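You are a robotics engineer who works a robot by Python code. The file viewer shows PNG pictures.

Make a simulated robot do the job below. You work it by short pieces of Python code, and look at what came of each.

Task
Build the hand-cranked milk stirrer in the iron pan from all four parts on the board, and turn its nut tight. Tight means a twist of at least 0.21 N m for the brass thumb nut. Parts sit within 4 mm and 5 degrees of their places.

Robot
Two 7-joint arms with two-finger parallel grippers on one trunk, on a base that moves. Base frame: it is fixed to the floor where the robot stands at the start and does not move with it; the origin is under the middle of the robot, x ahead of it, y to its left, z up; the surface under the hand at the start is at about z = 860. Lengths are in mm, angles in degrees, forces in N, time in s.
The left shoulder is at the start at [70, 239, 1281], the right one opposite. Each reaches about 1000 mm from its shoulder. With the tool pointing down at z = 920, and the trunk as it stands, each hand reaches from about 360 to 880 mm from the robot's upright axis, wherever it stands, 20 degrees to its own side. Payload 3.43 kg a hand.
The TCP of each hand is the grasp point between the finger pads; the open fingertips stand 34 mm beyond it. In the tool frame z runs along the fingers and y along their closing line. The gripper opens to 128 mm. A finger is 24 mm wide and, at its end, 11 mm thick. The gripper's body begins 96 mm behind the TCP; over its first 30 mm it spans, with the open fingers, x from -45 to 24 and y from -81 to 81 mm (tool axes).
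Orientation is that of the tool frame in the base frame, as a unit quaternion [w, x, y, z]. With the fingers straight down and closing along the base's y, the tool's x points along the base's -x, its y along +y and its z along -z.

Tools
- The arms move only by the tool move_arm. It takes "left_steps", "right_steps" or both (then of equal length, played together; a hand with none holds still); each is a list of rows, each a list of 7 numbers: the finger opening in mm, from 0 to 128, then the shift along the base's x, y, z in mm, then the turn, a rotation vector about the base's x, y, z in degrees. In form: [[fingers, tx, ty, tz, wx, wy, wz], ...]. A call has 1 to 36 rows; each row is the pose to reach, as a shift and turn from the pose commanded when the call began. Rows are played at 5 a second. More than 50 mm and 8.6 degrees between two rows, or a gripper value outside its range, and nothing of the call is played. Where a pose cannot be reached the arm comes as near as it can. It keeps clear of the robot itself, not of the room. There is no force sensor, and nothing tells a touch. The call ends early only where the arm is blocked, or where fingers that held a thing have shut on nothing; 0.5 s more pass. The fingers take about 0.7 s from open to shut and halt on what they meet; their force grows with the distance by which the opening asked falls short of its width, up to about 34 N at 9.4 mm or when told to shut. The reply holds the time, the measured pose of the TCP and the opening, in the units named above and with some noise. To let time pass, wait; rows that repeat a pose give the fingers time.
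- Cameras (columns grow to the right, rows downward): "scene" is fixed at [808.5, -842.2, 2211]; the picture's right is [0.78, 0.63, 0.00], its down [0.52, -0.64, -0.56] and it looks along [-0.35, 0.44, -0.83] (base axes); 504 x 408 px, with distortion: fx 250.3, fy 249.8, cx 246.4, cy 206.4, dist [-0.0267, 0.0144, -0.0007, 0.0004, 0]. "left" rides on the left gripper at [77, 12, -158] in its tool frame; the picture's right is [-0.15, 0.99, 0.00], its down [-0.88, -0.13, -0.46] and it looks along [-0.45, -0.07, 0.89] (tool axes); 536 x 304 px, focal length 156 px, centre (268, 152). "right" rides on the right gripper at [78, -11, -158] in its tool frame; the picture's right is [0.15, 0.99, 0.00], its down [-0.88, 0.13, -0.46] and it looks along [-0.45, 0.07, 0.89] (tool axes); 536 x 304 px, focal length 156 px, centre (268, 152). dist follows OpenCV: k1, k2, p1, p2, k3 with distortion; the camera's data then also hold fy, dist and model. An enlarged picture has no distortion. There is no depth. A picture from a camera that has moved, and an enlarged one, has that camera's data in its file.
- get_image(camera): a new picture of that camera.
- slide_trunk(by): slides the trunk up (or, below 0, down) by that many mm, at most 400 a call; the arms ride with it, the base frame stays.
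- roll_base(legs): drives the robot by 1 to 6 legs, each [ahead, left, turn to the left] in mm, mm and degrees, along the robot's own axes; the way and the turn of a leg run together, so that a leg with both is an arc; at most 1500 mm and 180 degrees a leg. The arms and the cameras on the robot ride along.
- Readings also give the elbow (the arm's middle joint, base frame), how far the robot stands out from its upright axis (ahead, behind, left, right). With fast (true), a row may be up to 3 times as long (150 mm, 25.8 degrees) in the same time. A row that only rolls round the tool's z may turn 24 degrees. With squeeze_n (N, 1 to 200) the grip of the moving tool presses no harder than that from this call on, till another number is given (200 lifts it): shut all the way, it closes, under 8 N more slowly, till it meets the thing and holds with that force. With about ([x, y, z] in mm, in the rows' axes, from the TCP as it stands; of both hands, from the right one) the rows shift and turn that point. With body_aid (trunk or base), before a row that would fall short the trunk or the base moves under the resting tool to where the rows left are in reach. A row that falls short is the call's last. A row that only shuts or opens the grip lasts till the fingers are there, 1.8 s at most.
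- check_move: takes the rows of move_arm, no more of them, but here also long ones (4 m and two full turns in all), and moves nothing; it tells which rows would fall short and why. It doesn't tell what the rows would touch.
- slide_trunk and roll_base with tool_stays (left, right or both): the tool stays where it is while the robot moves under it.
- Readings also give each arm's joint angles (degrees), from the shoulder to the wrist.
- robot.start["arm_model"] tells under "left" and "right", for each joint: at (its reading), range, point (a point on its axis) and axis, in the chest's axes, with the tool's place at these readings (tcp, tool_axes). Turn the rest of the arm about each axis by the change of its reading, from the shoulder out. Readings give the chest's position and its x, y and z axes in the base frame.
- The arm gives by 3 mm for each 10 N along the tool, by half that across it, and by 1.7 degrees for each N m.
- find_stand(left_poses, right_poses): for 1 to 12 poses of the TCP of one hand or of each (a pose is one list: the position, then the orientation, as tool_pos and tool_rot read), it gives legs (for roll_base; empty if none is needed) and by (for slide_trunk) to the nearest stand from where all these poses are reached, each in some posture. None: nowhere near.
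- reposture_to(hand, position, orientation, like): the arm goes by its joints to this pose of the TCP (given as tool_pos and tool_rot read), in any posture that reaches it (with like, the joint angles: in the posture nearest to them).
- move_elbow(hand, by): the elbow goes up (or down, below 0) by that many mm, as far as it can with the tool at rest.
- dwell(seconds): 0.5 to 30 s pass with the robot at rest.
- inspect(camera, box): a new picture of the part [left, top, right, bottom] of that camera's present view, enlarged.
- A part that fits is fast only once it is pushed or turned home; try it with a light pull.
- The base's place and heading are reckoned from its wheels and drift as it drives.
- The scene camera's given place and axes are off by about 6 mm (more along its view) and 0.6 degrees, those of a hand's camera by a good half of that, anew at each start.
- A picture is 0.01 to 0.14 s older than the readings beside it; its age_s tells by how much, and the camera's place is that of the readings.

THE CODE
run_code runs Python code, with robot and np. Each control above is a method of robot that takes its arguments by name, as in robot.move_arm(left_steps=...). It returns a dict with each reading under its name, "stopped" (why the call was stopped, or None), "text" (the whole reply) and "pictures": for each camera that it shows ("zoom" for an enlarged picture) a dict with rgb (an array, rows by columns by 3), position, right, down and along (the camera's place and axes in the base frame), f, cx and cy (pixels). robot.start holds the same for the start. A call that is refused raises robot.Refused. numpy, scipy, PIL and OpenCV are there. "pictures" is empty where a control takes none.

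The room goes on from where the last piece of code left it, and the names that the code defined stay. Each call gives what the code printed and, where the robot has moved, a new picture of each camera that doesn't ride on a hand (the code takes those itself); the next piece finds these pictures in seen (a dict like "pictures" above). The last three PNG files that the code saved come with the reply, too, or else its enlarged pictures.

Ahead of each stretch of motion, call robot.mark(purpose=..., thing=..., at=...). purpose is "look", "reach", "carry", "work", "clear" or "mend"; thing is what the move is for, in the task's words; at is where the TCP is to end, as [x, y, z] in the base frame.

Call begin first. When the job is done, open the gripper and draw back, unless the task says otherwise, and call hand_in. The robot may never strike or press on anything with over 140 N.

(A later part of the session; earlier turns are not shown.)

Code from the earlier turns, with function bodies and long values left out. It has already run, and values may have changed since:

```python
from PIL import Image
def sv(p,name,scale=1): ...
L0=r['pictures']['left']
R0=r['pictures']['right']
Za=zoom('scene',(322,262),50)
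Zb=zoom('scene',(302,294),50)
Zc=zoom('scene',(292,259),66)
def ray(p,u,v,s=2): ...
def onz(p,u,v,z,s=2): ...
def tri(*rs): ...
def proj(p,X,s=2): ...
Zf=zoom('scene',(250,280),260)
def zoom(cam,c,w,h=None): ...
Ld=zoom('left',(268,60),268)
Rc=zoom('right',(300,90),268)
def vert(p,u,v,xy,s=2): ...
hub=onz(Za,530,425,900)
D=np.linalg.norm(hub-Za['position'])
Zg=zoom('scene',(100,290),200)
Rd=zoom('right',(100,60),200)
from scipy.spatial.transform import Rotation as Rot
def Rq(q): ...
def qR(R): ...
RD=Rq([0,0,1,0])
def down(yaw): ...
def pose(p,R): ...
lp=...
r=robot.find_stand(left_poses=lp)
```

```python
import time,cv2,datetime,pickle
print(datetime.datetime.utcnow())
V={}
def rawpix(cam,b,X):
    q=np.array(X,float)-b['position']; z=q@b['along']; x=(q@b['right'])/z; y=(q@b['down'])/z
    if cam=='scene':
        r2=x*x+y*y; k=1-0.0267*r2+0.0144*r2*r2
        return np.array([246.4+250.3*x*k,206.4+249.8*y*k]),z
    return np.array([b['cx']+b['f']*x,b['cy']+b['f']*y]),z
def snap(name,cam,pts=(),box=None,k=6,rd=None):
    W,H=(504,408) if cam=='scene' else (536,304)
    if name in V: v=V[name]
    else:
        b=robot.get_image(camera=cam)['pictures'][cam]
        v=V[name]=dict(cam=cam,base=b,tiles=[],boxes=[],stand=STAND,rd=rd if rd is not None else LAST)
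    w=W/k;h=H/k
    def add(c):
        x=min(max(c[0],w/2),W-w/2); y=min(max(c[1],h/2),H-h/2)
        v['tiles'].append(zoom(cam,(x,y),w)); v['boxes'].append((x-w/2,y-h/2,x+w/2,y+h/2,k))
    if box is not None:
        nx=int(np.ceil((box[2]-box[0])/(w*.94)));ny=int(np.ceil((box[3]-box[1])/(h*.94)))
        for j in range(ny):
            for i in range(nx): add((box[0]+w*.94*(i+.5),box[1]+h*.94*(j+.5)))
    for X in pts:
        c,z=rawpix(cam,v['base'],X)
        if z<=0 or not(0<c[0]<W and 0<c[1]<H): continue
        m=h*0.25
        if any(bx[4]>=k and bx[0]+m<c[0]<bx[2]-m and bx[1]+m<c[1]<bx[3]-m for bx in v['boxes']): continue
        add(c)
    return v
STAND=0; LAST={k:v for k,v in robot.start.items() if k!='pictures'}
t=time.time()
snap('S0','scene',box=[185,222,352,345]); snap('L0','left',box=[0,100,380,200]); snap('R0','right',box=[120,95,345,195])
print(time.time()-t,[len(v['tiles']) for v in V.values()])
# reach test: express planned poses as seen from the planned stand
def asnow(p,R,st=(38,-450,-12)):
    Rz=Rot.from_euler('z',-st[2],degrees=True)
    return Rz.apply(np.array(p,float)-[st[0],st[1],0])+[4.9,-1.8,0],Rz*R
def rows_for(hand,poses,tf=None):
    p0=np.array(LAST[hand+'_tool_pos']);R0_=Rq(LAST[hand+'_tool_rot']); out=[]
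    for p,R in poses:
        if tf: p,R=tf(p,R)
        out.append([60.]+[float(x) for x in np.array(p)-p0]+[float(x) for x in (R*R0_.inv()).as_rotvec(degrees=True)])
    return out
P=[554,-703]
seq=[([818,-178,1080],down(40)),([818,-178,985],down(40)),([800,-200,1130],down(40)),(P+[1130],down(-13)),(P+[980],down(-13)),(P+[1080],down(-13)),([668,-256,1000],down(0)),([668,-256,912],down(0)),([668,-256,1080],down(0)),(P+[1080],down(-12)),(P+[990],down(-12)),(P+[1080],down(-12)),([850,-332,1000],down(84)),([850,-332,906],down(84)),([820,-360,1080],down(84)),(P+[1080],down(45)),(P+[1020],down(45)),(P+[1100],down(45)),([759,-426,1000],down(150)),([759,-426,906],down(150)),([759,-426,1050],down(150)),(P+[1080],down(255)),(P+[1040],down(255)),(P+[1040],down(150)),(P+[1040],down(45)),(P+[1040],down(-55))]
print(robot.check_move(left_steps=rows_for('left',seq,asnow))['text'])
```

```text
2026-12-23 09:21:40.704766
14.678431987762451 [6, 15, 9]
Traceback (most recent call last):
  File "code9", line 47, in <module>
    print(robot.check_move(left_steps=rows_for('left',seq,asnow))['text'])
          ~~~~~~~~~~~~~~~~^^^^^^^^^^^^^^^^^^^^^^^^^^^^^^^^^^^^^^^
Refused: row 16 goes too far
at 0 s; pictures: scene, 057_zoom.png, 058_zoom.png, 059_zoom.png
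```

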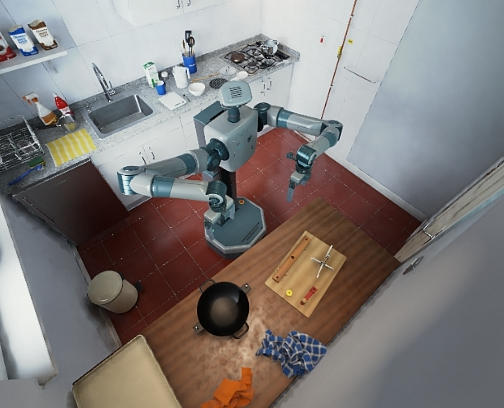

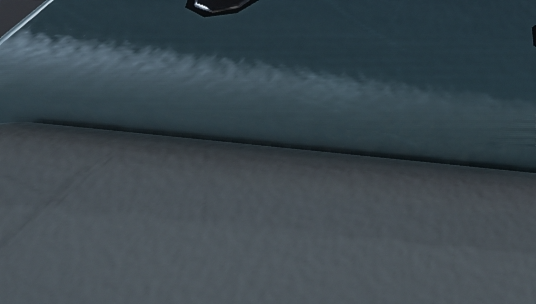

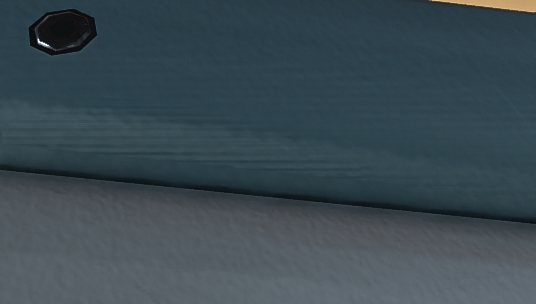

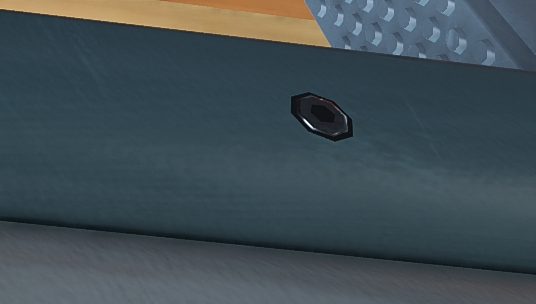

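```python
print(robot.check_move(left_steps=rows_for('left',seq[:14],asnow))['text'])
print(robot.check_move(left_steps=rows_for('left',seq[12:],asnow))['text'])
def tilted(az,pitch,flip=False):
    # tool z points at azimuth az, pitch below horizontal; camera (tool +x) below (flip False) or above (flip True)
    R=Rot.from_euler('z',az,degrees=True)*Rot.from_euler('y',-(90-pitch),degrees=True)*down(180 if flip else 0)
    return R
K=np.array([554-66,-703-66,1025.])
for az in (20,45,60):
  for flip in (False,True):
    R=tilted(az,30,flip); z=R.apply([0,0,1])
    print(az,flip,z,R.apply([1,0,0]),robot.check_move(right_steps=rows_for('right',[(K-z*130,R),(K-z*15,R)],asnow))['text'])
AM=robot.start['arm_model']
def fk(hand,q):
    m=AM[hand]; R=Rot.identity(); t=np.zeros(3); pts=[]
    for i in range(7):
        p=np.array(m['point'][i]); pts.append(R.apply(p)+t)
        r=Rot.from_rotvec(np.array(m['axis'][i])*(q[i]-m['at'][i]),degrees=True)
        t=t+R.apply(p-r.apply(p)); R=R*r
    return R.apply(m['tcp'])+t, R*Rot.from_matrix(np.array(m['tool_axes']).T), pts
```

```text
every row is in reach
left hand would fall short: row 10, 11, 12 (row 10: joint 7 at its end (1 is at the shoulder); short by 24.0 mm and 18.0 degrees; another posture of the arm reaches the last pose; with body_aid the robot looks for a place from which the rows are in reach)
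20 False [ 0.81  0.3  -0.5 ] [-0.47 -0.17 -0.87] right hand would fall short: row 1, 2 (row 1: joint 4 at its end (1 is at the shoulder); short by 140.0 mm and 38.0 degrees; the last pose is in reach with the trunk moved by 50.0 mm; with body_aid the robot looks for a place from which the rows are in reach)
20 True [ 0.81  0.3  -0.5 ] [0.47 0.17 0.87] right hand would fall short: row 1, 2 (row 1: joint 4 at its end (1 is at the shoulder); short by 53.0 mm and 32.0 degrees; the last pose is in reach with the trunk moved by 50.0 mm; with body_aid the robot looks for a place from which the rows are in reach)
45 False [ 0.61  0.61 -0.5 ] [-0.35 -0.35 -0.87] right hand would fall short: row 1, 2 (row 1: joint 7 at its end (1 is at the shoulder); short by 74.0 mm and 26.0 degrees; another posture of the arm reaches the last pose; with body_aid the robot looks for a place from which the rows are in reach)
45 True [ 0.61  0.61 -0.5 ] [0.35 0.35 0.87] every row is in reach
60 False [ 0.43  0.75 -0.5 ] [-0.25 -0.43 -0.87] right hand would fall short: row 1, 2 (row 1: joint 6, 7 at its end (1 is at the shoulder); short by 99.0 mm and 39.0 degrees; another posture of the arm reaches the last pose; with body_aid the robot looks for a place from which the rows are in reach)
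60 True [ 0.43  0.75 -0.5 ] [0.25 0.43 0.87] every row is in reach
at 0 s; pictures: scene
```

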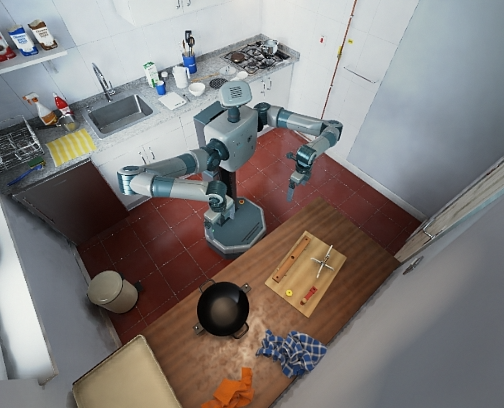

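```python
def keep(r):
    global LAST
    LAST={k:v for k,v in r.items() if k!='pictures'}; return r
robot.mark(purpose='reach',thing='paddle of the milk stirrer',at=[527,-617,1208])
r=keep(robot.roll_base(legs=[[79,-442,-12]])); print(r['text']); STAND=1
print(r['pictures'].keys())
```

```text
time_s: 3.7
left_tool_pos: [526.7, -615.9, 1209.5]
left_tool_rot: [-0.001, 0.105, 0.995, 0.0]
left_grip_width: 127.8
left_joint angles: [98.6, 7.5, -74.9, 96.7, -79.3, 104.9, -88.2]
left_elbow: [569.6, -293.5, 1353.1]
right_tool_pos: [298.8, -988.1, 1241.8]
right_tool_rot: [-0.001, 0.104, 0.995, 0.001]
right_grip_width: 127.8
right_joint angles: [10.7, 115.1, 4.8, 123.6, -60.7, 89.1, -148.0]
right_elbow: [-32.6, -1074.7, 1467.8]
trunk travel left (down, up): [-761.0, 179.0]
robot x, y, heading: [36.9, -442.8, -12.0]
stands out: [586.0, 299.0, 326.0, 715.0]
chest position: [36.4, -450.3, 1280.6]
chest axes: [[0.9781, -0.208, -0.0031], [0.208, 0.9781, 0.0016], [0.0027, -0.0022, 1.0]]
dict_keys([])
at 4 s; pictures: scene
```

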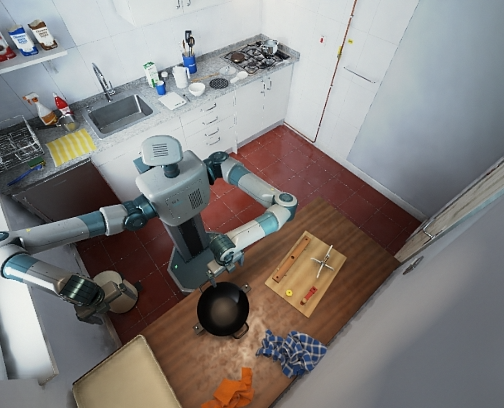

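```python
v=snap('L1','left'); w=snap('R1','right')
print({k:x for k,x in v['base'].items() if k!='rgb'}); print({k:x for k,x in w['base'].items() if k!='rgb'})
def camR(b):
    M=np.array([b['right'],b['down'],b['along']]).T; U,_,Vt=np.linalg.svd(M); return U@Vt
for n,h in (('L0','left'),('L1','left'),('R0','right'),('R1','right')):
    b=V[n]['base']; rd=V[n]['rd']; R=Rq(rd[h+'_tool_rot'])
    print(n,R.inv().apply(b['position']-rd[h+'_tool_pos']),(R.inv()*Rot.from_matrix(camR(b))).as_rotvec(degrees=True), rd[h+'_tool_rot'])
Image.fromarray(np.vstack([v['base']['rgb'],w['base']['rgb']])).resize((1072,1216),Image.LANCZOS).save('c.png')
```

```text
{'position': array([ 454.3, -587.1, 1366.3]), 'right': array([0.35, 0.94, 0.  ]), 'down': array([ 0.83, -0.31,  0.45]), 'along': array([ 0.43, -0.16, -0.89]), 'f': 156.1, 'cx': 268.0, 'cy': 152.0, 'age_s': 0.054}
{'position': array([ 220.5, -983.7, 1399.6]), 'right': array([0.06, 1.  , 0.  ]), 'down': array([ 0.89, -0.06,  0.46]), 'along': array([ 0.45, -0.03, -0.89]), 'f': 156.1, 'cx': 268.0, 'cy': 152.0, 'age_s': 0.047}
L0 [  76.58   10.42 -158.63] [-19.84 -23.15  96.44] [0.001, 0.0, 1.0, 0.001]
L1 [  77.13   13.02 -156.65] [-20.21 -23.18  96.27] [-0.001, 0.105, 0.995, 0.0]
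R0 [  78.53  -13.1  -157.39] [-22.57 -19.33  79.9 ] [-0.002, 0.0, 1.0, 0.0]
R1 [  77.86  -11.61 -157.65] [-22.37 -19.38  79.98] [-0.001, 0.104, 0.995, 0.001]
at 4 s; pictures: c.png
```

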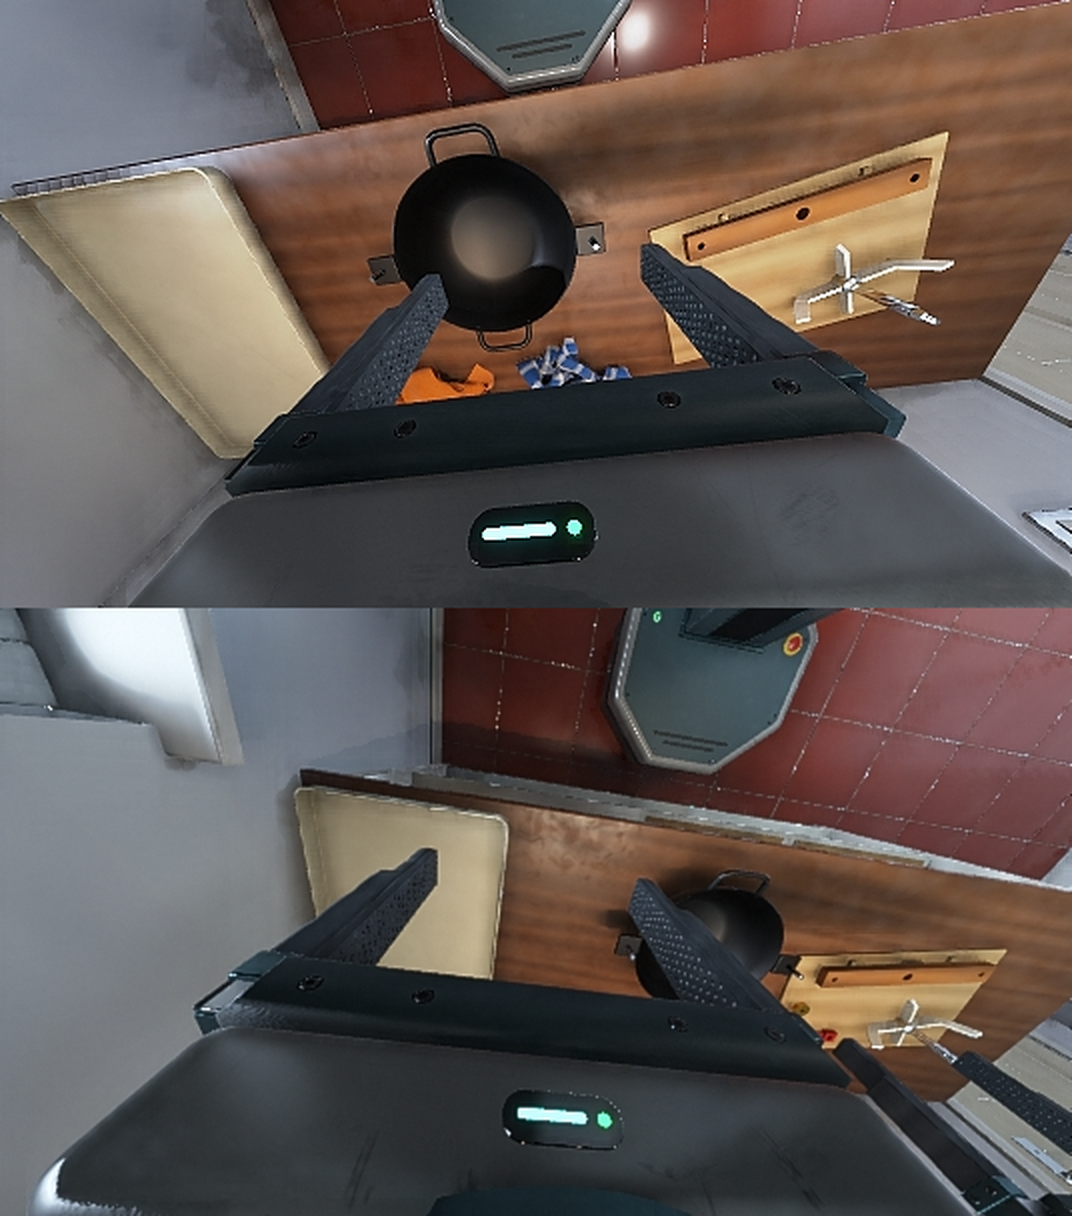

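```python
snap('L1','left',box=[178,62,480,168]); snap('R1','right',box=[300,135,508,232])
CAL={'left':np.zeros(6),'right':np.zeros(6),'scene':np.zeros(6),'stand':np.zeros(3)}; DV={}
def campose(n,CAL_=None,DV_=None):
    C=CAL_ or CAL; D=DV if DV_ is None else DV_
    v=V[n]; b=v['base']
    if 'R' not in v: v['R']=camR(b)
    R=v['R']; p=np.array(b['position'],float); c=C[v['cam']]
    p=p+R@c[:3]; R=R@Rot.from_rotvec(c[3:],degrees=True).as_matrix()
    if v['stand']==0 or v['cam']=='scene':
        s=C['stand']; Rz=Rot.from_euler('z',s[2],degrees=True).as_matrix(); o=np.array([37,-445,0.])
        p=Rz@(p-o)+o+[s[0],s[1],0]; R=Rz@R
    if n in D:
        p=p+D[n][:3]; R=Rot.from_rotvec(D[n][3:],degrees=True).as_matrix()@R
    return p,R
def sample(n,q):
    v=V[n]; x=(q[...,0]/q[...,2]); y=(q[...,1]/q[...,2]); b=v['base']
    if v['cam']=='scene':
        r2=x*x+y*y; k=1-0.0267*r2+0.0144*r2*r2; u=246.4+250.3*x*k; w=206.4+249.8*y*k
    else: u=b['cx']+b['f']*x; w=b['cy']+b['f']*y
    out=cv2.remap(np.asarray(b['rgb'],'uint8'),(u-.5).astype('f4'),(w-.5).astype('f4'),cv2.INTER_CUBIC)
    best=np.zeros(x.shape)
    for t in v['tiles']:
        H,W=t['rgb'].shape[:2]; u=t['cx']+t['f']*x; w=t['cy']+t['f']*y
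        m=np.minimum(np.minimum(u,W-u),np.minimum(w,H-w)); sc=np.where(m>1,m+round(t['f']/200)*1000,0); k=sc>best
        if k.any():
            im=cv2.remap(np.asarray(t['rgb'],'uint8'),(u-.5).astype('f4'),(w-.5).astype('f4'),cv2.INTER_CUBIC,borderMode=cv2.BORDER_REPLICATE)
            out[k]=im[k]; best[k]=sc[k]
    out[q[...,2]<=0]=0
    return out
def plane(n,X,ex,ey,size,px):
    # picture of the plane through X; columns along ex, rows along ey
    if np.isscalar(size): size=(size,size)
    W=int(round(size[0]*px));H=int(round(size[1]*px))
    a=(np.arange(W)+.5-W/2)/px; b=(np.arange(H)+.5-H/2)/px
    G=np.array(X,float)+a[None,:,None]*np.array(ex)+b[:,None,None]*np.array(ey)
    p,R=campose(n)
    return dict(n=n,X=np.array(X,float),ex=np.array(ex,float),ey=np.array(ey,float),px=px,W=W,H=H,p=p,R=R,rgb=sample(n,(G-p)@R))
def top(n,X,size=40,px=8,yaw=0):
    c,s=np.cos(np.radians(yaw)),np.sin(np.radians(yaw))
    return plane(n,X,[c,s,0],[s,-c,0],size,px)
def side(n,X,size=40,px=8):
    p,R=campose(n); d=np.array(X,float)-p; d[2]=0; d/=np.linalg.norm(d)
    return plane(n,X,[d[1],-d[0],0],[0,0,-1],size,px)
def pX(P,u,v): return P['X']+P['ex']*(u-P['W']/2)/P['px']+P['ey']*(v-P['H']/2)/P['px']
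def pobs(P,u,v):
    q=(pX(P,u,v)-P['p'])@P['R']; return q[:2]/q[2]
def ppix(P,X):
    nrm=np.cross(P['ex'],P['ey']); d=np.array(X,float)-P['p']; t=((P['X']-P['p'])@nrm)/(d@nrm); Y=P['p']+d*np.asarray(t)[...,None]-P['X']
    return np.stack([Y@P['ex']*P['px']+P['W']/2,Y@P['ey']*P['px']+P['H']/2],-1)
def sheet(Ps,cols,name,gamma=1,cross=True):
    W=max(P['W'] for P in Ps);H=max(P['H'] for P in Ps); rows=-(-len(Ps)//cols)
    out=np.zeros((rows*H,cols*W,3),'uint8')
    for i,P in enumerate(Ps):
        im=np.ascontiguousarray((255*(P.get('draw',P['rgb'])/255.)**gamma).astype('uint8'))
        if cross:
            cx,cy=P['W']//2,P['H']//2
            im[cy,cx-4:cx+5]=(0,255,0); im[cy-4:cy+5,cx]=(0,255,0)
        cv2.putText(im,P['n']+' '+P.get('lab',''),(3,14),0,.45,(0,255,255),1)
        x,y=(i%cols)*W,(i//cols)*H; out[y:y+P['H'],x:x+P['W']]=im; P['off']=(x,y)
    Image.fromarray(out).save(name)
Ps=[side(n,[818,-178,950],(70,180),6) for n in ('L1','R1','S0','L0')]; sheet(Ps,4,'a.png')
Ps2=[top(n,[554,-703,957],(280,360),2.5) for n in ('L1','S0')]; sheet(Ps2,2,'b.png',gamma=.6)
```

```text
at 4 s; pictures: a.png, b.png
```

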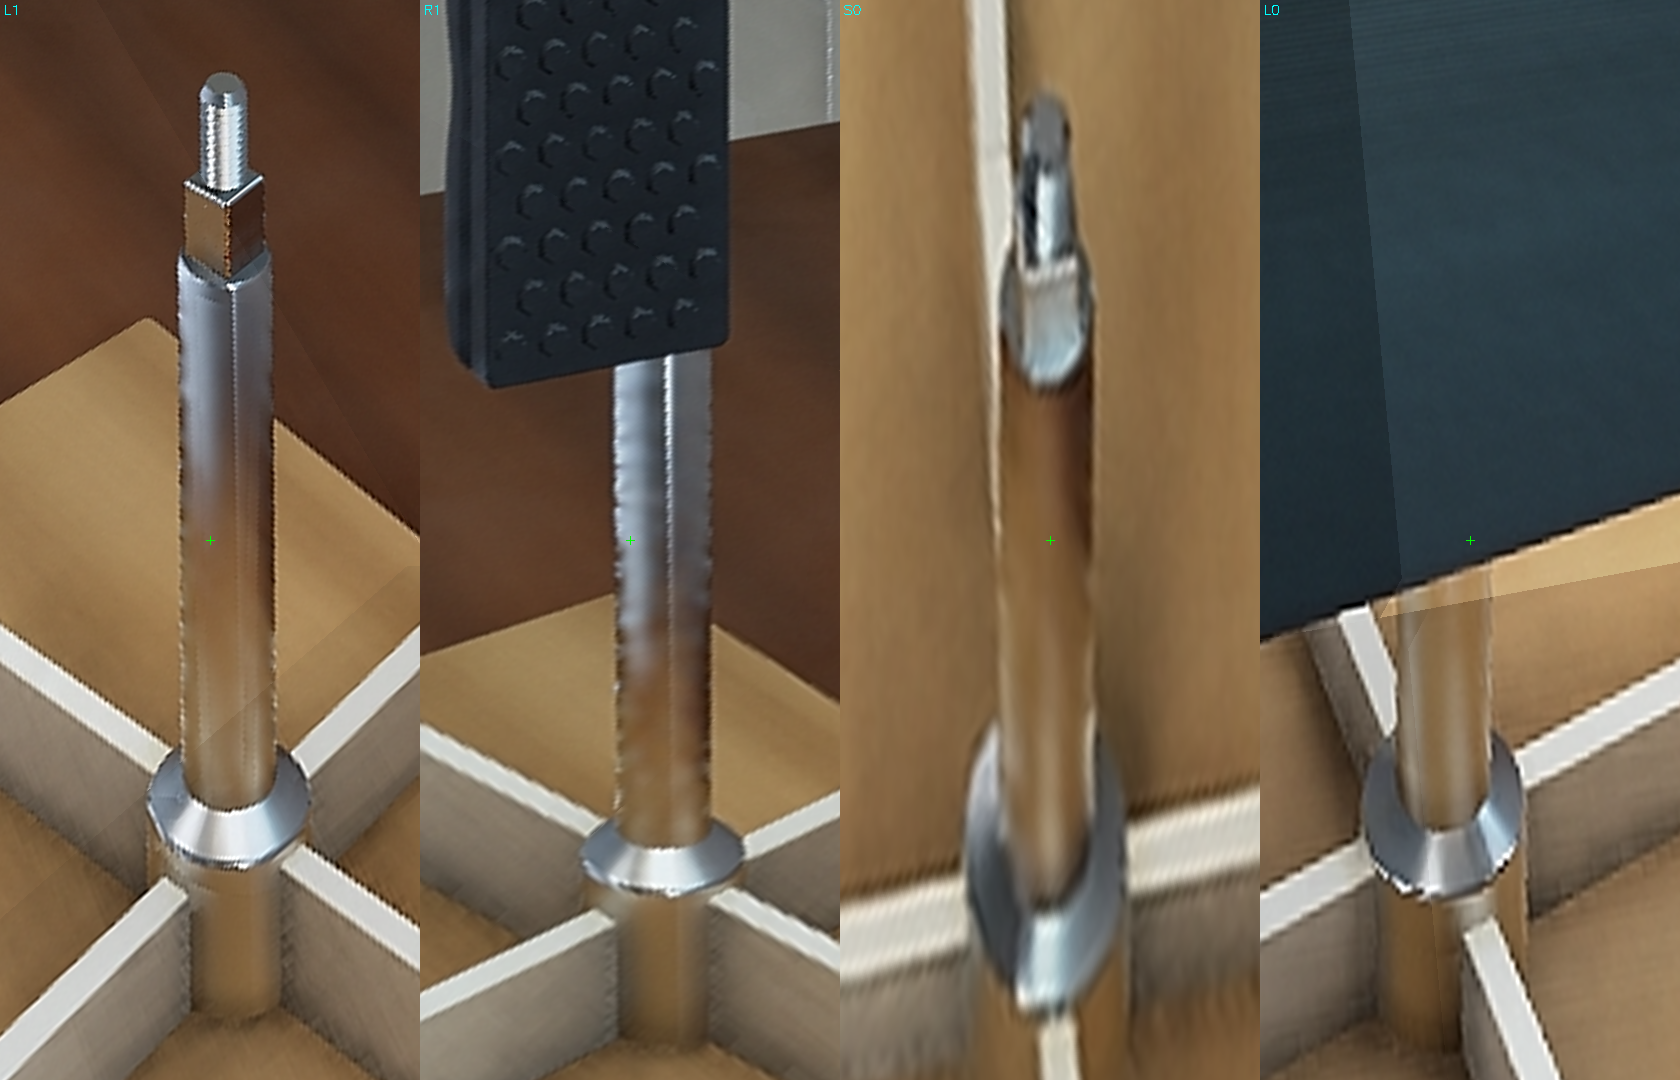

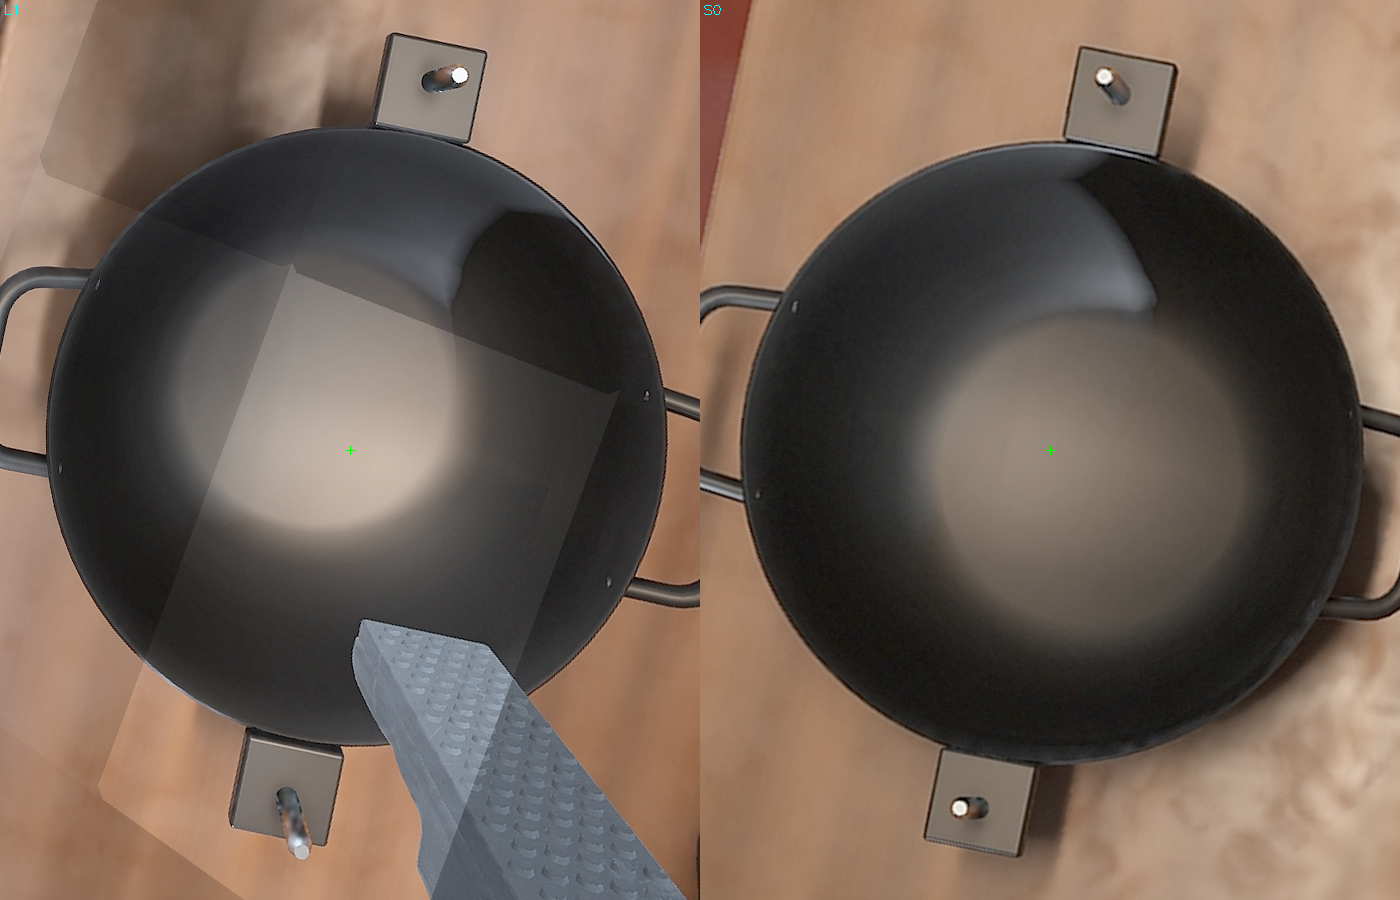

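```python
def mount(sg):
    a=np.radians(8.48)*sg; t=np.radians(27.05)
    right=np.array([-np.sin(a),np.cos(a),0]); along=np.array([-np.sin(t)*np.cos(a),-np.sin(t)*np.sin(a),np.cos(t)])
    return np.array([77.3 if sg>0 else 77.6,11.5*sg,-158.]),np.array([right,np.cross(along,right),along]).T
MT={'left':mount(1),'right':mount(-1)}
def toolpose(b,hand):
    R=camR(b)@MT[hand][1].T; return np.array(b['position'])-R@MT[hand][0],Rot.from_matrix(R)
def tp(n): return toolpose(V[n]['base'],V[n]['cam'])
def show(p,R): return f"{np.round(p,2)} tilt/yaw {(R*RD.inv()).as_euler('zyx',degrees=True)[::-1].round(2)}"
for n in ('L0','L1','R0','R1'): print(n,show(*tp(n)))
CMD={'left':[tp('L1')[0],down(-12.0),128.],'right':[tp('R1')[0],down(-12.0),128.]}
from scipy.spatial.transform import Slerp
from scipy.ndimage import gaussian_filter1d
def path(hand,wps,blend=25,mm=42,deg=8.0):
    # dense path through waypoints (p,R,grip), corners rounded
    W=[tuple(CMD[hand])]+[(np.array(p,float),R,float(g)) for p,R,g in wps]
    P=[];Q=[];G=[]
    for (p0,R0_,g0),(p1,R1_,g1) in zip(W[:-1],W[1:]):
        rv=(R1_*R0_.inv()).as_rotvec(degrees=True)
        n=max(2,int(max(np.linalg.norm(p1-p0),np.linalg.norm(rv)*mm/deg)))
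        for s in np.arange(n)/n:
            P.append(p0+(p1-p0)*s); q=(Rot.from_rotvec(rv*s,degrees=True)*R0_).as_quat()
            if Q and q@Q[-1]<0: q=-q
            Q.append(q); G.append(g0+(g1-g0)*s)
    q=W[-1][1].as_quat(); P.append(W[-1][0]);Q.append(q if q@Q[-1]>0 else -q);G.append(W[-1][2])
    A=np.hstack([P,Q]); G=np.array(G)
    if len(wps)>1 and blend>0:
        m=int(4*blend)+1; B=np.pad(A,((m,m),(0,0)),mode='reflect',reflect_type='odd'); A=gaussian_filter1d(B,blend,axis=0)[m:-m]
    R=Rot.from_quat(A[:,3:]); c=np.maximum(np.linalg.norm(np.diff(A[:,:3],axis=0),axis=1)/mm,np.degrees((R[1:]*R[:-1].inv()).magnitude())/deg)+1e-6
    return A,G,np.r_[0,np.cumsum(c)]
def prof(n):
    v=np.minimum(1,np.minimum((np.arange(n)+1)/2.5,(n-np.arange(n)-.3)/3.)); return np.cumsum(v)
def plan(left=None,right=None,n=None,**kw):
    ps={h:path(h,w,**kw) for h,w in (('left',left),('right',right)) if w}
    need=max(p[2][-1] for p in ps.values())
    if n is None:
        n=1
        while prof(n)[-1]<need: n+=1
    s=prof(n)/prof(n)[-1]; out={}
    for h,(A,G,c) in ps.items():
        rows=[]
        for x in s*c[-1]:
            a=np.array([np.interp(x,c,A[:,j]) for j in range(7)])
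            rows.append([float(np.interp(x,c,G))]+[float(y) for y in a[:3]-CMD[h][0]]+[float(y) for y in (Rot.from_quat(a[3:])*CMD[h][1].inv()).as_rotvec(degrees=True)])
        out[h+'_steps']=rows
    return out
LOG=[]
def play(rows,quiet=False,**kw):
    r=keep(robot.move_arm(**rows,**kw))
    for k,w in rows.items():
        h=k[:-6]; a=w[-1]; CMD[h]=[CMD[h][0]+a[1:4],Rot.from_rotvec(a[4:],degrees=True)*CMD[h][1],a[0]]
        b=r['pictures'].get(h) or robot.get_image(camera=h)['pictures'][h]; m=toolpose(b,h)
        LOG.append((h,r['time_s'],CMD[h][0].copy(),CMD[h][1],m,LAST))
        print(h,len(w),'rows t',r['time_s'],'cmd',show(*CMD[h][:2]),'\n   cam-cmd',m[0]-CMD[h][0],(m[1]*CMD[h][1].inv()).as_rotvec(degrees=True),'read-cmd',np.array(r[h+'_tool_pos'])-CMD[h][0],'grip',r[h+'_grip_width'],'\n   q',r[h+'_joint angles'],'elbow',r[h+'_elbow'],'chest',r['chest position'])
    if r['stopped']: print('STOPPED',r['text'])
    return r
K=np.array([490,-764,1030.]); RK=tilted(45,25,True); zK=RK.apply([0,0,1])
rows=plan(left=[([800,-205,1130],down(38),64),([821,-173,1072],down(40),60)],right=[(K-150*zK,RK,70)])
print(len(rows['left_steps'])); c=robot.check_move(**rows)['text']; print(c)
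if c.startswith('every'):
    robot.mark(purpose='reach',thing='paddle of the milk stirrer',at=[821,-173,1072])
    r=play(rows); print(r['pictures'].keys())
    v=snap('L2','left'); w=snap('R2','right')
    Image.fromarray(np.vstack([v['base']['rgb'],w['base']['rgb']])).resize((1072,1216),Image.LANCZOS).save('c.png')
```

```text
L0 [ 518.45  -64.44 1208.56] tilt/yaw [0.06 0.02 0.  ]
L1 [ 527.69 -614.03 1208.31] tilt/yaw [  0.08  -0.04 -11.86]
R0 [ 372.93 -474.07 1241.04] tilt/yaw [ 0.13 -0.01 -0.02]
R1 [ 298.9  -988.44 1241.65] tilt/yaw [  0.08  -0.04 -12.05]
19
every row is in reach
left 19 rows t 8.8 cmd [ 821. -173. 1072.] tilt/yaw [-0.  0. 40.] 
   cam-cmd [-0.91  0.75  3.03] [-0.15  0.14 -0.1 ] read-cmd [-2.8 -0.2  3.8] grip 60.4 
   q [92.2, 47.1, -89.0, 69.4, -89.3, 92.9, -105.7] elbow [521.3, -7.3, 1295.3] chest [36.3, -447.6, 1281.4]
right 19 rows t 8.8 cmd [ 393.87 -860.13 1093.39] tilt/yaw [  56.6   -39.86 -112.91] 
   cam-cmd [-1.32  0.95  1.5 ] [-0.03  0.04  0.11] read-cmd [-2.97  2.43  1.41] grip 70.0 
   q [25.1, 102.1, -51.6, 133.0, -9.5, 17.6, -99.2] elbow [-46.9, -1107.6, 1349.0] chest [36.3, -447.6, 1281.4]
dict_keys([])
at 9 s; pictures: scene, c.png
```

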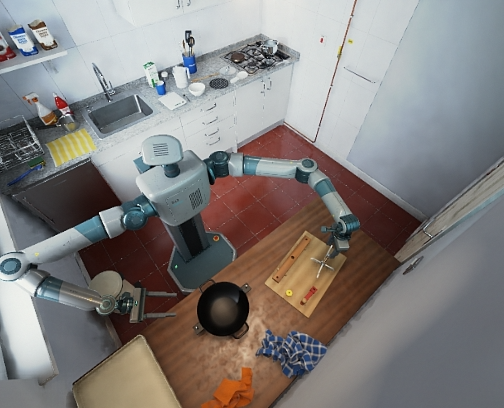

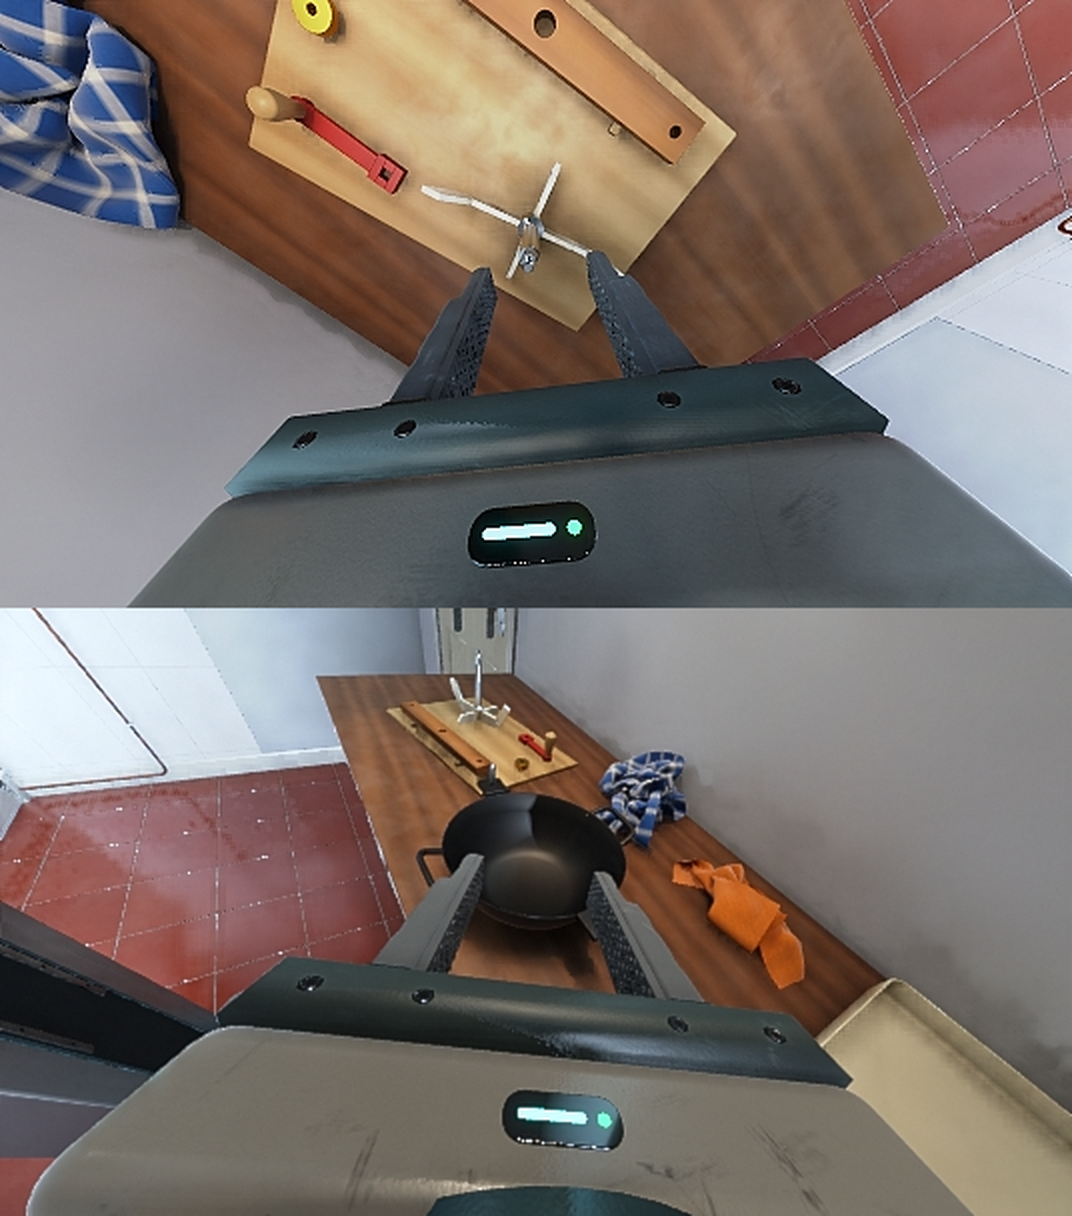

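```python
snap('L2','left',box=[120,0,370,165]); snap('R2','right',box=[185,15,320,150])
from scipy.optimize import least_squares
def _s(img,u,v): return cv2.remap(img,(u-.5).astype('f4'),(v-.5).astype('f4'),cv2.INTER_LINEAR,borderMode=cv2.BORDER_REPLICATE)
def edgepts(P,pts,nrm,rng,sig=1.2):
    img=cv2.GaussianBlur(P['rgb'].astype('f4'),(0,0),sig); t=np.arange(-rng,rng+.01,.25)
    u=pts[:,0,None]+nrm[:,0,None]*t; v=pts[:,1,None]+nrm[:,1,None]*t
    g=np.linalg.norm(_s(img,u+nrm[:,0,None],v+nrm[:,1,None])-_s(img,u-nrm[:,0,None],v-nrm[:,1,None]),axis=2)
    g=gaussian_filter1d(g,2,axis=1); k=g.argmax(1)
    return pts+nrm*t[k][:,None],g.max(1)*((k>0)&(k<len(t)-1))
def coarse(P,pts,nrm,search):
    img=cv2.GaussianBlur(P['rgb'].astype('f4'),(0,0),1.8); gx=cv2.Sobel(img,-1,1,0);gy=cv2.Sobel(img,-1,0,1)
    d=np.arange(-search,search+.1,1.); D=np.stack(np.meshgrid(d,d),-1).reshape(-1,2)
    u=pts[None,:,0]+D[:,0,None];v=pts[None,:,1]+D[:,1,None]
    g=np.linalg.norm(_s(gx,u,v)*nrm[None,:,0,None]+_s(gy,u,v)*nrm[None,:,1,None],axis=2)
    return D[np.sqrt(g).sum(1).argmax()]
def dots(P,pts,col=(0,255,0)):
    im=P.setdefault('draw',P['rgb'].copy())
    for u,v in pts:
        if 0<=u<P['W'] and 0<=v<P['H']: im[int(v),int(u)]=col
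def circ(P,r,search=7,arc=(0,360),rng=.6,c0=None,fixr=False):
    a=np.radians(np.linspace(arc[0],arc[1],72,endpoint=False)); nrm=np.c_[np.cos(a),-np.sin(a)]; px=P['px']
    c=np.array([P['W']/2,P['H']/2]) if c0 is None else np.array(c0,float); rr=r*px
    if search: c=c+coarse(P,c+nrm*rr,nrm,search*px)
    for it in range(2):
        e,w=edgepts(P,c+nrm*rr,nrm,rng*px); w=np.sqrt(w/(w.max()+1e-9))
        s=least_squares(lambda x:np.r_[w*(np.linalg.norm(e-x[:2],axis=1)-x[2]),(x[2]-r*px)*(30 if fixr else .01)],[*c,rr],loss='soft_l1',f_scale=.4); c=s.x[:2];rr=s.x[2]
    dots(P,c+nrm*rr); P['lab']=f'r{rr/px:.2f}'; return c,rr/px
def poly(P,segs,search=7,rng=.7,ang=0,fit_scale=True,c0=None):
    # segs: list of (a,b) in mm about the centre, picture axes x right / y up
    px=P['px']; pts=[];nrm=[]
    for a,b in segs:
        a=np.array(a,float)*[1,-1];b=np.array(b,float)*[1,-1];L=np.linalg.norm(b-a);d=(b-a)/L
        for s in np.linspace(0,1,int(min(40,max(8,L*2)))): pts.append((a+(b-a)*s)*px);nrm.append([-d[1],d[0]])
    pts=np.array(pts);nrm=np.array(nrm)
    def tf(x):
        c,s=np.cos(np.radians(x[2])),np.sin(np.radians(x[2])); M=np.array([[c,s],[-s,c]]); return pts@M.T*x[3]+x[:2],nrm@M.T
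    x=np.array([P['W']/2,P['H']/2,ang,1.])
    if c0 is not None: x[:2]=c0
    if search: x[:2]+=coarse(P,*tf(x),search*px)
    for it in range(3):
        e,w=edgepts(P,*tf(x),rng*px); w=np.sqrt(w/(w.max()+1e-9))
        def f(y): p,n=tf(y); return np.r_[w*((e-p)*n).sum(1),(y[3]-1)*(1 if fit_scale else 1e4)]
        x=least_squares(f,x,loss='soft_l1',f_scale=.4,x_scale=[1,1,1,.01]).x
    dots(P,tf(x)[0]); P['lab']=f'a{x[2]:.2f} s{x[3]:.3f}'; return x[:2],x[2],x[3]
def corner(sx,sy,L=14): return [((sx*1.5,0),(sx*L,0)),((0,sy*1.5),(0,sy*L))]
def rect(a,b,m=1): return [((-a+m,-b),(a-m,-b)),((-a+m,b),(a-m,b)),((-a,-b+m),(-a,b-m)),((a,-b+m),(a,b-m))]
CAL['stand']=np.array([2,5.5,0.])
FE={'hR':([670,-396,899],'c',6),'hM':([671,-251,899],'c',9.7),'hL':([672,-106,899],'c',6),'pL':([585,-555,987],'c',2.9),'pR':([527,-841,987],'c',2.9),'nut':([761,-421,885],'c',16),'stud':([821,-173,1020],'c',3),'hub':([852.5,-327,885],'p',rect(13.7,13.7))}
FV={'hR':['S0','L0','R0','L1','R1','R2'],'hM':['S0','R0','L1','R1','L2','R2'],'hL':['S0','L0','L1','R1','L2','R2'],'pL':['S0','L0','R0','L1','R1','R2'],'pR':['S0','R0','L1','R1'],'nut':['S0','R1','L2','R2'],'stud':['S0','L1','L2','R2'],'hub':['S0','L2','R2']}
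Ps=[];PP={}
for f,ns in FV.items():
    for n in ns:
        X,k,a=FE[f]; big=f in('nut','hub'); P=top(n,X,48 if big else 32,5 if big else 7.5)
        c=circ(P,a,search=6)[0] if k=='c' else poly(P,a,ang=-6.3)[0]
        P['c']=c; P['lab']=f+' '+P['lab']; Ps.append(P); PP[f,n]=P
sheet(Ps[:24],6,'a.png',cross=False); sheet(Ps[24:],4,'b.png',cross=False)
```

```text
at 9 s; pictures: a.png, b.png
```

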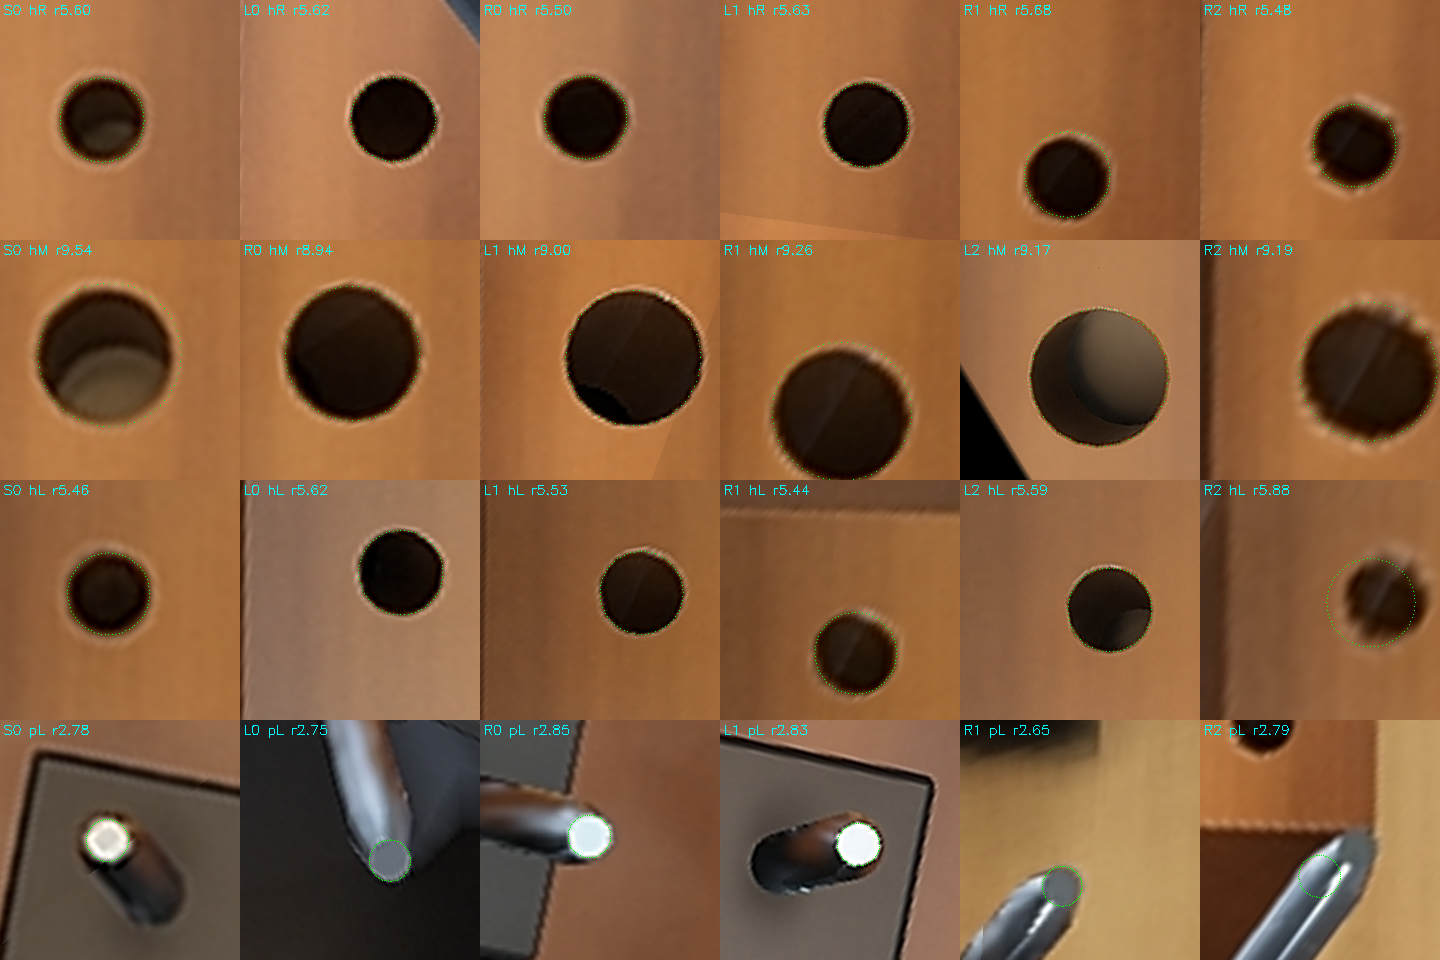

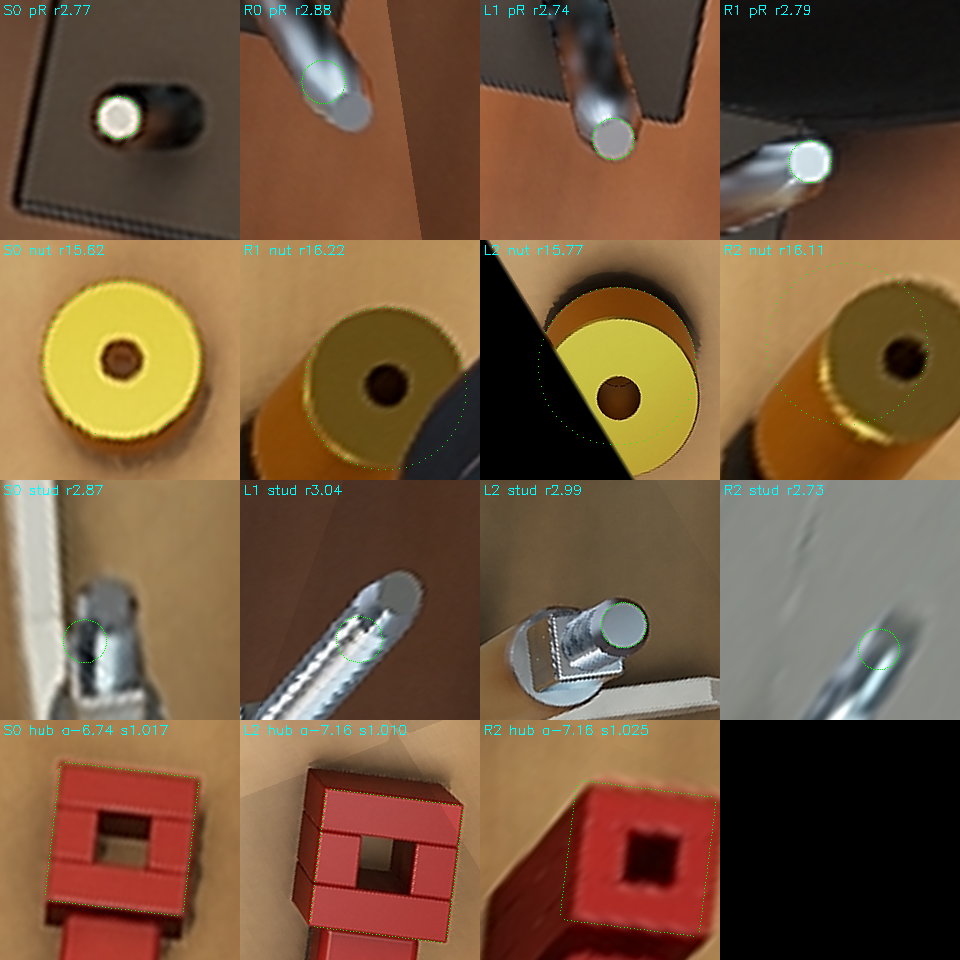

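```python
fix={('hM','S0'):(105,116),('hL','R2'):(186,118),('pL','R2'):(155,131),('pR','R0'):(109,111),('nut','L2'):(139,158),('nut','R2'):(185,119),('stud','S0'):(106,120),('stud','L1'):(158,113),('stud','R2'):(180,148),('hub','R2'):(171,137)}
OBS={}
for k,P in PP.items(): OBS[k]=(pobs(P,*fix.get(k,P['c'])),0.35 if k in fix else 0.15)
PT={f:np.array(FE[f][0],float) for f in FE}
SAMEZ=[('hR','hM'),('hM','hL'),('pL','pR')]; EXTRA=[]
def BA(sp=0.5,sr=0.05,verbose=True):
    global CAL,DV,COV
    fs=sorted({k[0] for k in OBS}); ns=sorted({k[1] for k in OBS if V[k[1]]['cam']!='scene'}); alln=sorted({k[1] for k in OBS})
    def un(x):
        C={'left':x[:6],'right':x[6:12],'scene':x[12:18],'stand':x[18:21]}
        D={n:x[21+6*i:27+6*i] for i,n in enumerate(ns)}; o=21+6*len(ns)
        return C,D,{f:x[o+3*i:o+3*i+3] for i,f in enumerate(fs)}
    def res(x,raw=False):
        C,D,X=un(x); cp={n:campose(n,C,D) for n in alln}; out=[];rw={}
        for (f,n),(o,s) in OBS.items():
            p,R=cp[n]; q=(X[f]-p)@R; e=(q[:2]/q[2]-o)*q[2]; rw[f,n]=e; out.append(e/s)
        if raw: return rw
        for h in('left','right'): out+= [C[h][:3]/2.5,C[h][3:]/.3]
        out+=[C['scene'][:3]/[5,5,9],C['scene'][3:]/.5,C['stand']/[10,10,.5]]
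        for n in ns: out+=[D[n][:3]/sp,D[n][3:]/sr]
        for a,b in SAMEZ:
            if a in X and b in X: out.append([(X[a][2]-X[b][2])/.1])
        for g in EXTRA: out.append(np.atleast_1d(g(C,D,X,cp)))
        return np.concatenate(out)
    x0=np.r_[CAL['left'],CAL['right'],CAL['scene'],CAL['stand'],np.concatenate([DV.get(n,np.zeros(6)) for n in ns]),np.concatenate([PT[f] for f in fs])]
    s=least_squares(res,x0); CAL,D,X=un(s.x); DV=dict(D); PT.update(X); H=s.jac.T@s.jac; sd=np.sqrt(np.diag(np.linalg.inv(H))); Cs,Ds,Xs=un(sd)
    ev=s.cost+.5*np.linalg.slogdet(H)[1]+3*len(ns)*(np.log(sp)+np.log(sr))
    print('sp',sp,'sr',sr,'chi2',round(2*s.cost,1),'dof',len(s.fun)-len(s.x),'nll',round(ev,1))
    if verbose:
        for k in CAL: print(k,CAL[k],'+-',Cs[k])
        for n in ns: print(n,DV[n])
        for f in fs: print(f,PT[f],'+-',Xs[f])
        print({k:e.round(2).tolist() for k,e in res(s.x,True).items() if np.linalg.norm(e)>2*OBS[k][1]})
for sp,sr in [(.1,.01),(.3,.01),(1,.01),(.1,.1),(.3,.05),(1,.05),(1,.15)]: BA(sp,sr,False)
BA(.5,.05)
```

```text
sp 0.1 sr 0.01 chi2 116.4 dof 57 nll 177.9
sp 0.3 sr 0.01 chi2 67.5 dof 57 nll 155.2
sp 1 sr 0.01 chi2 39.3 dof 57 nll 146.3
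sp 0.1 sr 0.1 chi2 34.6 dof 57 nll 146.5
sp 0.3 sr 0.05 chi2 41.9 dof 57 nll 146.2
sp 1 sr 0.05 chi2 31.5 dof 57 nll 145.1
sp 1 sr 0.15 chi2 26.2 dof 57 nll 149.2
sp 0.5 sr 0.05 chi2 37.6 dof 57 nll 145.2
left [-2.93  2.12  2.97  0.4  -0.03  0.15] +- [0.72 0.75 1.36 0.08 0.05 0.07]
right [-0.78  2.48  0.8   0.    0.01 -0.04] +- [0.54 0.66 1.46 0.05 0.04 0.07]
scene [ 2.88  0.76 -6.22 -0.02  0.04  0.21] +- [2.57 2.09 2.01 0.09 0.1  0.09]
stand [ 2.06  4.84 -0.35] +- [0.79 0.9  0.05]
L0 [ 0.12  0.32 -0.22  0.04 -0.01  0.03]
L1 [-0.17 -0.67  0.29 -0.02  0.02 -0.07]
L2 [-0.14  0.19 -0.14 -0.01 -0.    0.04]
R0 [-0.14 -0.31  0.08 -0.03 -0.   -0.03]
R1 [ 0.31  0.34  0.03  0.02 -0.    0.02]
R2 [-0.02  0.13 -0.05 -0.01 -0.01 -0.01]
hL [ 678.21 -108.98  897.26] +- [0.79 0.98 1.33]
hM [ 675.31 -254.84  897.29] +- [0.75 0.85 1.33]
hR [ 672.57 -400.92  897.28] +- [0.75 0.75 1.32]
hub [ 859.15 -333.68  884.14] +- [0.86 0.92 1.32]
nut [ 766.55 -428.4   887.16] +- [0.81 0.8  1.33]
pL [ 586.43 -559.79  986.06] +- [0.75 0.62 1.27]
pR [ 526.82 -846.22  986.01] +- [0.9  0.55 1.27]
stud [ 826.95 -177.81 1017.78] +- [0.85 0.99 1.34]
{}
at 9 s; pictures: none, as the robot has not moved
```

```python
def toolT(n):
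    p,R=tp(n)
    if n in DV:
        c=np.array(V[n]['base']['position']); r=Rot.from_rotvec(DV[n][3:],degrees=True); p=c+r.apply(p-c)+DV[n][:3]; R=r*R
    return p,R
def fingerview(n,sg,g):
    p,R=toolT(n); return plane(n,p+R.apply([0,sg*g/2,34]),R.apply([1,0,0]),R.apply([0,0,1]),(44,44),9)
Ps=[fingerview(n,sg,g) for n,g in (('L1',128),('L2',60.2),('R0',128),('R2',70)) for sg in (-1,1)]
for P in Ps: dots(P,[(P['W']/2+s*12*9,y) for s in(-1,1) for y in range(0,198,4)]+[(x,198) for x in range(90,306,4)])
sheet(Ps,4,'a.png',gamma=.7)
```

```text
at 9 s; pictures: a.png
```

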